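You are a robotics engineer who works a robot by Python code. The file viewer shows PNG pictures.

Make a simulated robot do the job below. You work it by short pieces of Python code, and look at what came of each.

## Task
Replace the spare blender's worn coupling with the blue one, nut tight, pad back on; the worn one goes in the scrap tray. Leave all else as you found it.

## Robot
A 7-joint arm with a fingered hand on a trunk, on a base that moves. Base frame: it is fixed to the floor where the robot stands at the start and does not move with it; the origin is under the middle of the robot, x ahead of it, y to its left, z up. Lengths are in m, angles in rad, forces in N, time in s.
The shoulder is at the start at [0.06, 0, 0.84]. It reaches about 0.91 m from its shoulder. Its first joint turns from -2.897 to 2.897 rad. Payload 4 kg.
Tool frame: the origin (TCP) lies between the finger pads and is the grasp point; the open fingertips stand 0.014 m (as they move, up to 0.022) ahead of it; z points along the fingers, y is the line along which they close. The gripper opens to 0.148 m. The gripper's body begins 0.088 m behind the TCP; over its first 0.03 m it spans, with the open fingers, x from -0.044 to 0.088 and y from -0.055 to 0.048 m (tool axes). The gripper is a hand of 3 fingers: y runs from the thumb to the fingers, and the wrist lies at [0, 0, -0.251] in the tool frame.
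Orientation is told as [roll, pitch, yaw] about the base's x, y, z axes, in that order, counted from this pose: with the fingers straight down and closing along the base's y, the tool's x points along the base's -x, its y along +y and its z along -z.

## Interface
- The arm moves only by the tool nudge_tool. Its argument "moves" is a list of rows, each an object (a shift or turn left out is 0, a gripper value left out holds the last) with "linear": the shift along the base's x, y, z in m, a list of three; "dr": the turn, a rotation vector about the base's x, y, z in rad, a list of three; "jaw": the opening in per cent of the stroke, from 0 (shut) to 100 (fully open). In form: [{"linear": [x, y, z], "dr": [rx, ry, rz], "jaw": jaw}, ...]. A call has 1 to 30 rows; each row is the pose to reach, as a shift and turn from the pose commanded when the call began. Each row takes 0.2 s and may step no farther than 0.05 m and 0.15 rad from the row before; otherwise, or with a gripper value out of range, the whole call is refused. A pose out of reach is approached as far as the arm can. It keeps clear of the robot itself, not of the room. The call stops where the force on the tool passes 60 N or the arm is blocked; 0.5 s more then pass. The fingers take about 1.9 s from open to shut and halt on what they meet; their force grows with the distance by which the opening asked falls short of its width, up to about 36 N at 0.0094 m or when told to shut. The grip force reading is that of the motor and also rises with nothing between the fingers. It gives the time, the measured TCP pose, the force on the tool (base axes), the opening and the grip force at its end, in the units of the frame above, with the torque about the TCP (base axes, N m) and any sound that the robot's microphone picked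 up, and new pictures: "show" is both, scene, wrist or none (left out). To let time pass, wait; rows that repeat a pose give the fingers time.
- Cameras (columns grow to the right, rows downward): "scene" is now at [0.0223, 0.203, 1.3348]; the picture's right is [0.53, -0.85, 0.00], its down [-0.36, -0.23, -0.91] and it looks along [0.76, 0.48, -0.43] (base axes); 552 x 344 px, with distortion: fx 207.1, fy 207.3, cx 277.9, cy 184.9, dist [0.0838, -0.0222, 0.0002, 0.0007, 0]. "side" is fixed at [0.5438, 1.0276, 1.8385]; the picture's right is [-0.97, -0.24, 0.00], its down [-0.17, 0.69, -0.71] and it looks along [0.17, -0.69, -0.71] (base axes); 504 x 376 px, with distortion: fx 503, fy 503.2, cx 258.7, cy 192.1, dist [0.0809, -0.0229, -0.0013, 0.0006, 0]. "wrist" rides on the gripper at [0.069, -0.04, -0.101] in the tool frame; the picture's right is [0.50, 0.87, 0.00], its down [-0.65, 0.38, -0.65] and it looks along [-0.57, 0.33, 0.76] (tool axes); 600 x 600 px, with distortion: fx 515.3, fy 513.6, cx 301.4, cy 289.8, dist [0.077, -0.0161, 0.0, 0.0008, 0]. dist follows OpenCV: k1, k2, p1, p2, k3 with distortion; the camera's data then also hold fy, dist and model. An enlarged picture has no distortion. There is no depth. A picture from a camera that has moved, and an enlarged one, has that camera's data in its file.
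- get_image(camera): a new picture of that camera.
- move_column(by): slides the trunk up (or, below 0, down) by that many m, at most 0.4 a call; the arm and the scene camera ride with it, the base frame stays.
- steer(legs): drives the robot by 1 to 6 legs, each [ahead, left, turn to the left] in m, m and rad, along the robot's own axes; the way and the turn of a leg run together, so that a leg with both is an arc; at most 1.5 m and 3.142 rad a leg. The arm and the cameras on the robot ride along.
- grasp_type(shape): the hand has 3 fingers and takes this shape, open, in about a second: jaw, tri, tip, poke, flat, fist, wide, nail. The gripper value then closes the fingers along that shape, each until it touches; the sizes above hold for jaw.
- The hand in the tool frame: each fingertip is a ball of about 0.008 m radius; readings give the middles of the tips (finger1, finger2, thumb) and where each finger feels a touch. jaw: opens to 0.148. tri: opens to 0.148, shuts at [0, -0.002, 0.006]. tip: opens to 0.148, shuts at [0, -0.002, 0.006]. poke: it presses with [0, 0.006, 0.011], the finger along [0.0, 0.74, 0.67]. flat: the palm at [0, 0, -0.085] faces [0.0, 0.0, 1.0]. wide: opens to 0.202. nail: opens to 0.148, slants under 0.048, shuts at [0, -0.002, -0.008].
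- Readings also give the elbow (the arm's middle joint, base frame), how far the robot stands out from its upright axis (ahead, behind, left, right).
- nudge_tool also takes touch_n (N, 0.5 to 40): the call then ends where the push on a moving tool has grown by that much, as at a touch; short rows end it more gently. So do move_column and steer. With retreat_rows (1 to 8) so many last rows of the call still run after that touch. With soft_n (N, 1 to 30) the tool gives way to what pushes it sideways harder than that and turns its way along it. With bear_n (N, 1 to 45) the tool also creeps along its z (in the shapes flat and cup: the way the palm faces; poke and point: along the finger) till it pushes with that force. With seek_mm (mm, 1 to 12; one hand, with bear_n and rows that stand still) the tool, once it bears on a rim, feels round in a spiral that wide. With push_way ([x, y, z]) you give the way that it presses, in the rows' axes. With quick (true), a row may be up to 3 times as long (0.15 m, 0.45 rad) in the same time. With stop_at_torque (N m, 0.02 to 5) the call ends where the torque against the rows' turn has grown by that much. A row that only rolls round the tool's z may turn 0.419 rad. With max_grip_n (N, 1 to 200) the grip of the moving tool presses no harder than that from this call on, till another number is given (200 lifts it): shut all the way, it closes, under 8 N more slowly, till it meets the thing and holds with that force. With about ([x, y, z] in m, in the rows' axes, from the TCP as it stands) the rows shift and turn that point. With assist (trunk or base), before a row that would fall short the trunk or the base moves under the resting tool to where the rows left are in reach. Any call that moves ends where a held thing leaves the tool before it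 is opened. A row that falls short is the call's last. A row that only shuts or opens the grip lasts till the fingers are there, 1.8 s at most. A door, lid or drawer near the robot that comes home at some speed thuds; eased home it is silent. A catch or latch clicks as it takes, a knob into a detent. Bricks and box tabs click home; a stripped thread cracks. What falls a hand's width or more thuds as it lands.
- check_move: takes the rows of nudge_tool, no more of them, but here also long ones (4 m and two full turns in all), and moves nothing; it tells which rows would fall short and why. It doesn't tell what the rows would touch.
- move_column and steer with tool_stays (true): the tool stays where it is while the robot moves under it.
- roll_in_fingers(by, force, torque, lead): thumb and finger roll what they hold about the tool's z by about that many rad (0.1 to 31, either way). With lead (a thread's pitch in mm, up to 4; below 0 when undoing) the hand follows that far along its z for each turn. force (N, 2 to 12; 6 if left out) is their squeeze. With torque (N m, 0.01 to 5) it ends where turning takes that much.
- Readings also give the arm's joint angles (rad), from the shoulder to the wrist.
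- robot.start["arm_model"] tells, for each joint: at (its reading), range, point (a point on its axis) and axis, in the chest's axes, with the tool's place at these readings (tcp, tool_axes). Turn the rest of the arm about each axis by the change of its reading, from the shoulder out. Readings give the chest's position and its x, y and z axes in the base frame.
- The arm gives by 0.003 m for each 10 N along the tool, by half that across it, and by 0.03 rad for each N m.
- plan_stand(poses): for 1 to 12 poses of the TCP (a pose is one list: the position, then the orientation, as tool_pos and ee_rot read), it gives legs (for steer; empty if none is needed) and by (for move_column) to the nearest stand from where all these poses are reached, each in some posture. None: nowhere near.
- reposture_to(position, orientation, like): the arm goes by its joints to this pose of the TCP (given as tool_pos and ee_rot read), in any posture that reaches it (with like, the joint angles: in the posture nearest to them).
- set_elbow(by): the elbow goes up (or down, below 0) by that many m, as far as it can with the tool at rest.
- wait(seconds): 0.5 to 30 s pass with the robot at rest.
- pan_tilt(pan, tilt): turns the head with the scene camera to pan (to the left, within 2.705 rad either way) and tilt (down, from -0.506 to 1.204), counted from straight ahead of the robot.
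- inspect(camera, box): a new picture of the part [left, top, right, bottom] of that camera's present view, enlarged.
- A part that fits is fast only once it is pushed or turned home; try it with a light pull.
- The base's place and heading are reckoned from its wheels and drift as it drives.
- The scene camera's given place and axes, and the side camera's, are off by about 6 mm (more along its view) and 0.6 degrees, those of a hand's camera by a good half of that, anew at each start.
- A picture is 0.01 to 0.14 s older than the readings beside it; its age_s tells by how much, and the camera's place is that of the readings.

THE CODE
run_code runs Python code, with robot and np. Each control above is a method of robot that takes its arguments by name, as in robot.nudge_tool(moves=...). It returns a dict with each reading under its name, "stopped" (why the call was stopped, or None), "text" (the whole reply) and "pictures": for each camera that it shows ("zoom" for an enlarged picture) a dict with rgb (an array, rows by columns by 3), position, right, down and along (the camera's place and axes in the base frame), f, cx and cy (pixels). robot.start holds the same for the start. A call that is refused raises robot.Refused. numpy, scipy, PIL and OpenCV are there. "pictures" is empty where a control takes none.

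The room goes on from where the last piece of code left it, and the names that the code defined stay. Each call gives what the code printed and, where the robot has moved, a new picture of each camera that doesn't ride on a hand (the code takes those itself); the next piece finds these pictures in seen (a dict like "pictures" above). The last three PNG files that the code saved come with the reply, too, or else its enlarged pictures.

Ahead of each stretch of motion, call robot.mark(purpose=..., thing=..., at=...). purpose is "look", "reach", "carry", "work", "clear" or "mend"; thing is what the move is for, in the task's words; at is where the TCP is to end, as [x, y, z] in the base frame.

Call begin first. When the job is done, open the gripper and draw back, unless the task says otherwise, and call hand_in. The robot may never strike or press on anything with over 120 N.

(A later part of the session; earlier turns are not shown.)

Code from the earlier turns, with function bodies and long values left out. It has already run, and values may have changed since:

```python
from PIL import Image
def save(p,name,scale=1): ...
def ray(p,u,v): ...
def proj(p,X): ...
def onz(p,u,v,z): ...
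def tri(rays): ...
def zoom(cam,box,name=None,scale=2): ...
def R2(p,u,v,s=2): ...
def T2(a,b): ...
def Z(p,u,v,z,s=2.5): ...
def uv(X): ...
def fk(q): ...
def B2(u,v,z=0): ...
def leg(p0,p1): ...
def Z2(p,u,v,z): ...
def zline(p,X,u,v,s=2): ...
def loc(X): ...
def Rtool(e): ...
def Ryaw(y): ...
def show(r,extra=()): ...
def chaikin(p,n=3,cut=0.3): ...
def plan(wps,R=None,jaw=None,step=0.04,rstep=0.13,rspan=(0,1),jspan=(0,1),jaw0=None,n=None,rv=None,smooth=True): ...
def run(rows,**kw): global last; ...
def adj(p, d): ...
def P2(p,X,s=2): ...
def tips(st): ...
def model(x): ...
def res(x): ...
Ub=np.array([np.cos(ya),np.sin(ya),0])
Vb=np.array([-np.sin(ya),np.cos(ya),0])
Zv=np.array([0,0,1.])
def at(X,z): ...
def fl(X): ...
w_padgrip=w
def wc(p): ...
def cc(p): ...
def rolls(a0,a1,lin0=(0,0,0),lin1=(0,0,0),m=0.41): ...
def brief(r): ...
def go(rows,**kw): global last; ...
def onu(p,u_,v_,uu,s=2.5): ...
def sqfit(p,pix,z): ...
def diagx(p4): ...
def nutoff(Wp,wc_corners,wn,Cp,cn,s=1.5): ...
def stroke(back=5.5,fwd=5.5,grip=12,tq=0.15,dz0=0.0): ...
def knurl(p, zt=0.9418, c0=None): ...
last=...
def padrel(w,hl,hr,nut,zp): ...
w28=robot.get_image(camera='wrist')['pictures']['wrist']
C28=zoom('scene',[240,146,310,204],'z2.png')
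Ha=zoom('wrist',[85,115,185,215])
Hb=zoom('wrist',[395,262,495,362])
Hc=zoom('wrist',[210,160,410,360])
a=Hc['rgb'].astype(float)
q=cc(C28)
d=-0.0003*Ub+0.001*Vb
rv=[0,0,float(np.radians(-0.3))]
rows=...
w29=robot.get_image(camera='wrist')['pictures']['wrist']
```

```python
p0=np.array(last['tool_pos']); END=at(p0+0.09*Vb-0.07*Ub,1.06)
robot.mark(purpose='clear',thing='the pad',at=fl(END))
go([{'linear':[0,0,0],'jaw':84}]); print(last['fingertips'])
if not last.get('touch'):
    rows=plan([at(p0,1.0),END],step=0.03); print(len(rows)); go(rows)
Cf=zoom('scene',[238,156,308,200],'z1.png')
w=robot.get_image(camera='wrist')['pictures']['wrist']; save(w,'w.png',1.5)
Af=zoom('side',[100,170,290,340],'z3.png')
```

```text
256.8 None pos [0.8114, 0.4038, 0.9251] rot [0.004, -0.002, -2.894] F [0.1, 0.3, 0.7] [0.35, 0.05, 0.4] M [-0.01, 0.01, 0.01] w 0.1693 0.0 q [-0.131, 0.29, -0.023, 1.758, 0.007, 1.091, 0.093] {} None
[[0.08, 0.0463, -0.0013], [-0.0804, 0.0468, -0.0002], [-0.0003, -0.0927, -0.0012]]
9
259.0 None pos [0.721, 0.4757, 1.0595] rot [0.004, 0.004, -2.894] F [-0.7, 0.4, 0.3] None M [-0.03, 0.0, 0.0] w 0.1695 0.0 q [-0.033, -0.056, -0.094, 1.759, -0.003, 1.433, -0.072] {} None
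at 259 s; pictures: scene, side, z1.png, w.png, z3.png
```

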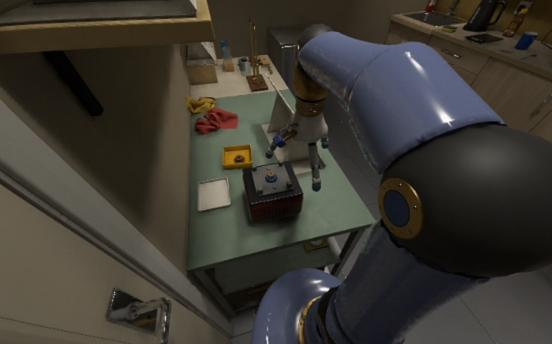

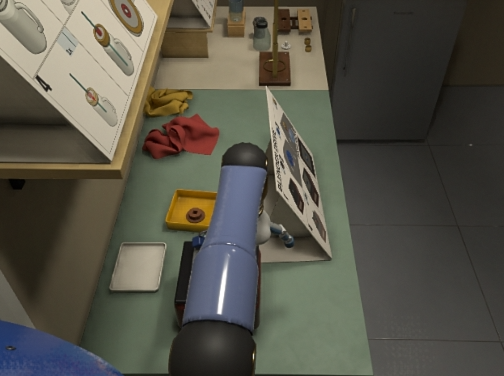

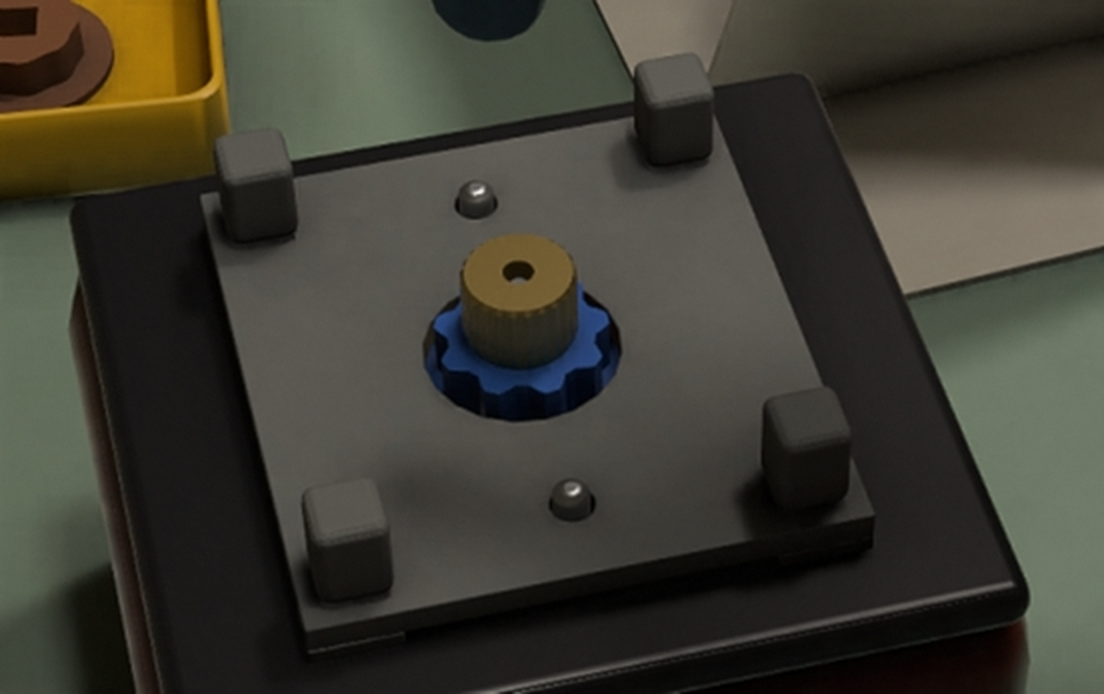

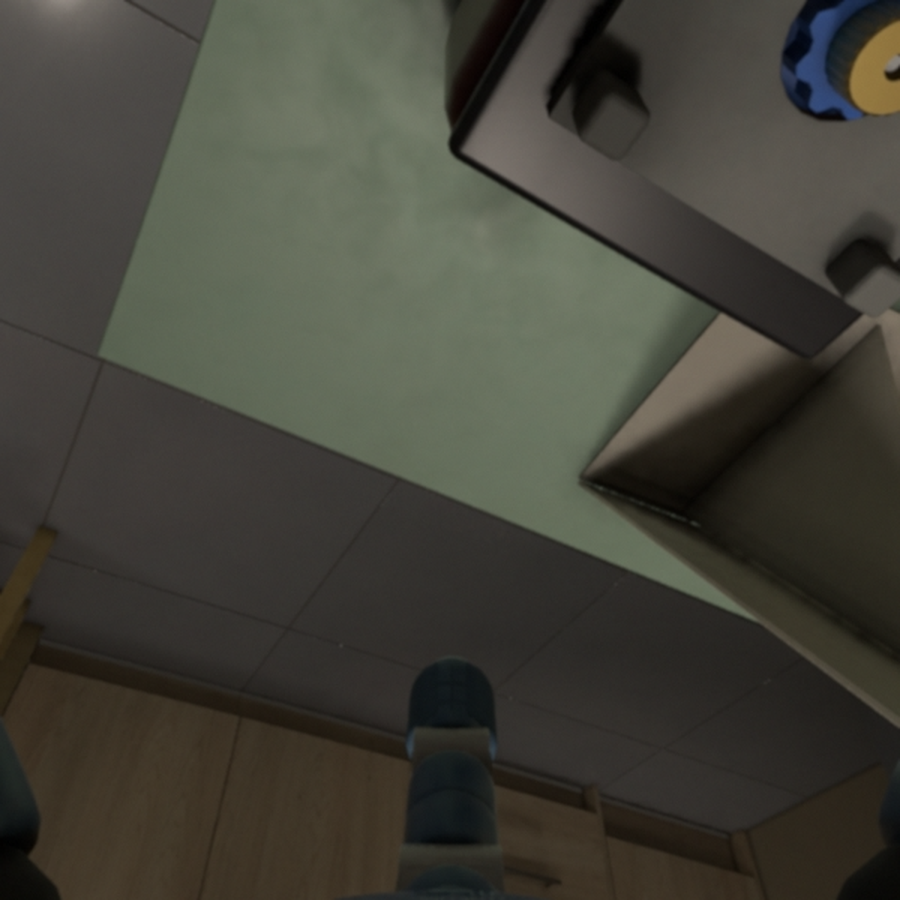

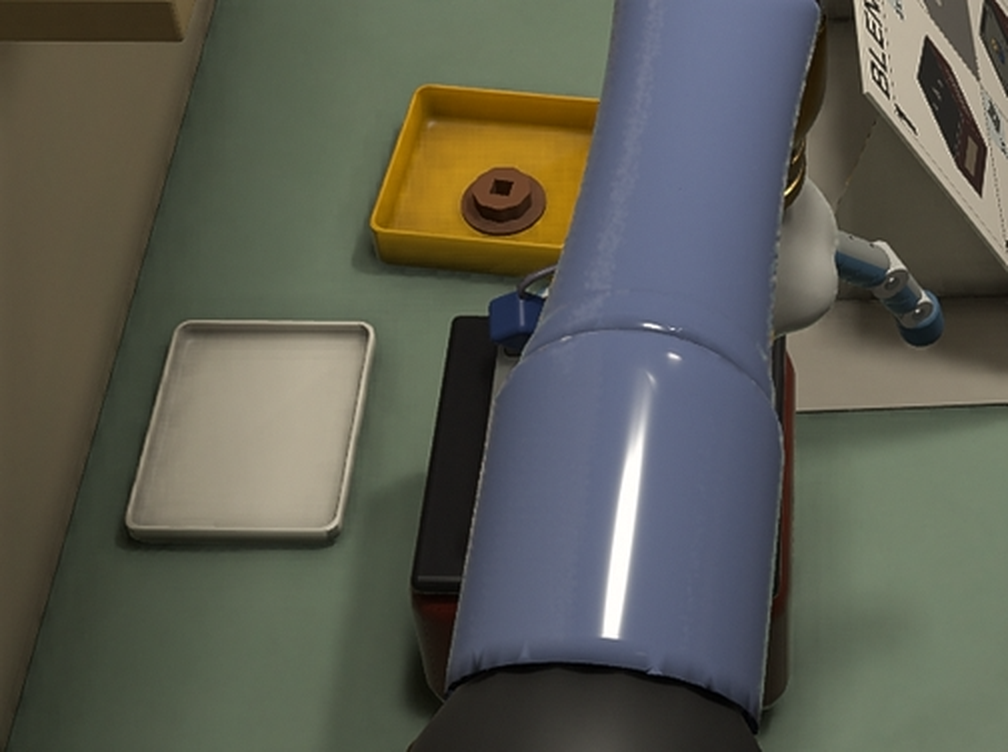

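Request:
hand_in()

```text
Handed in.
```

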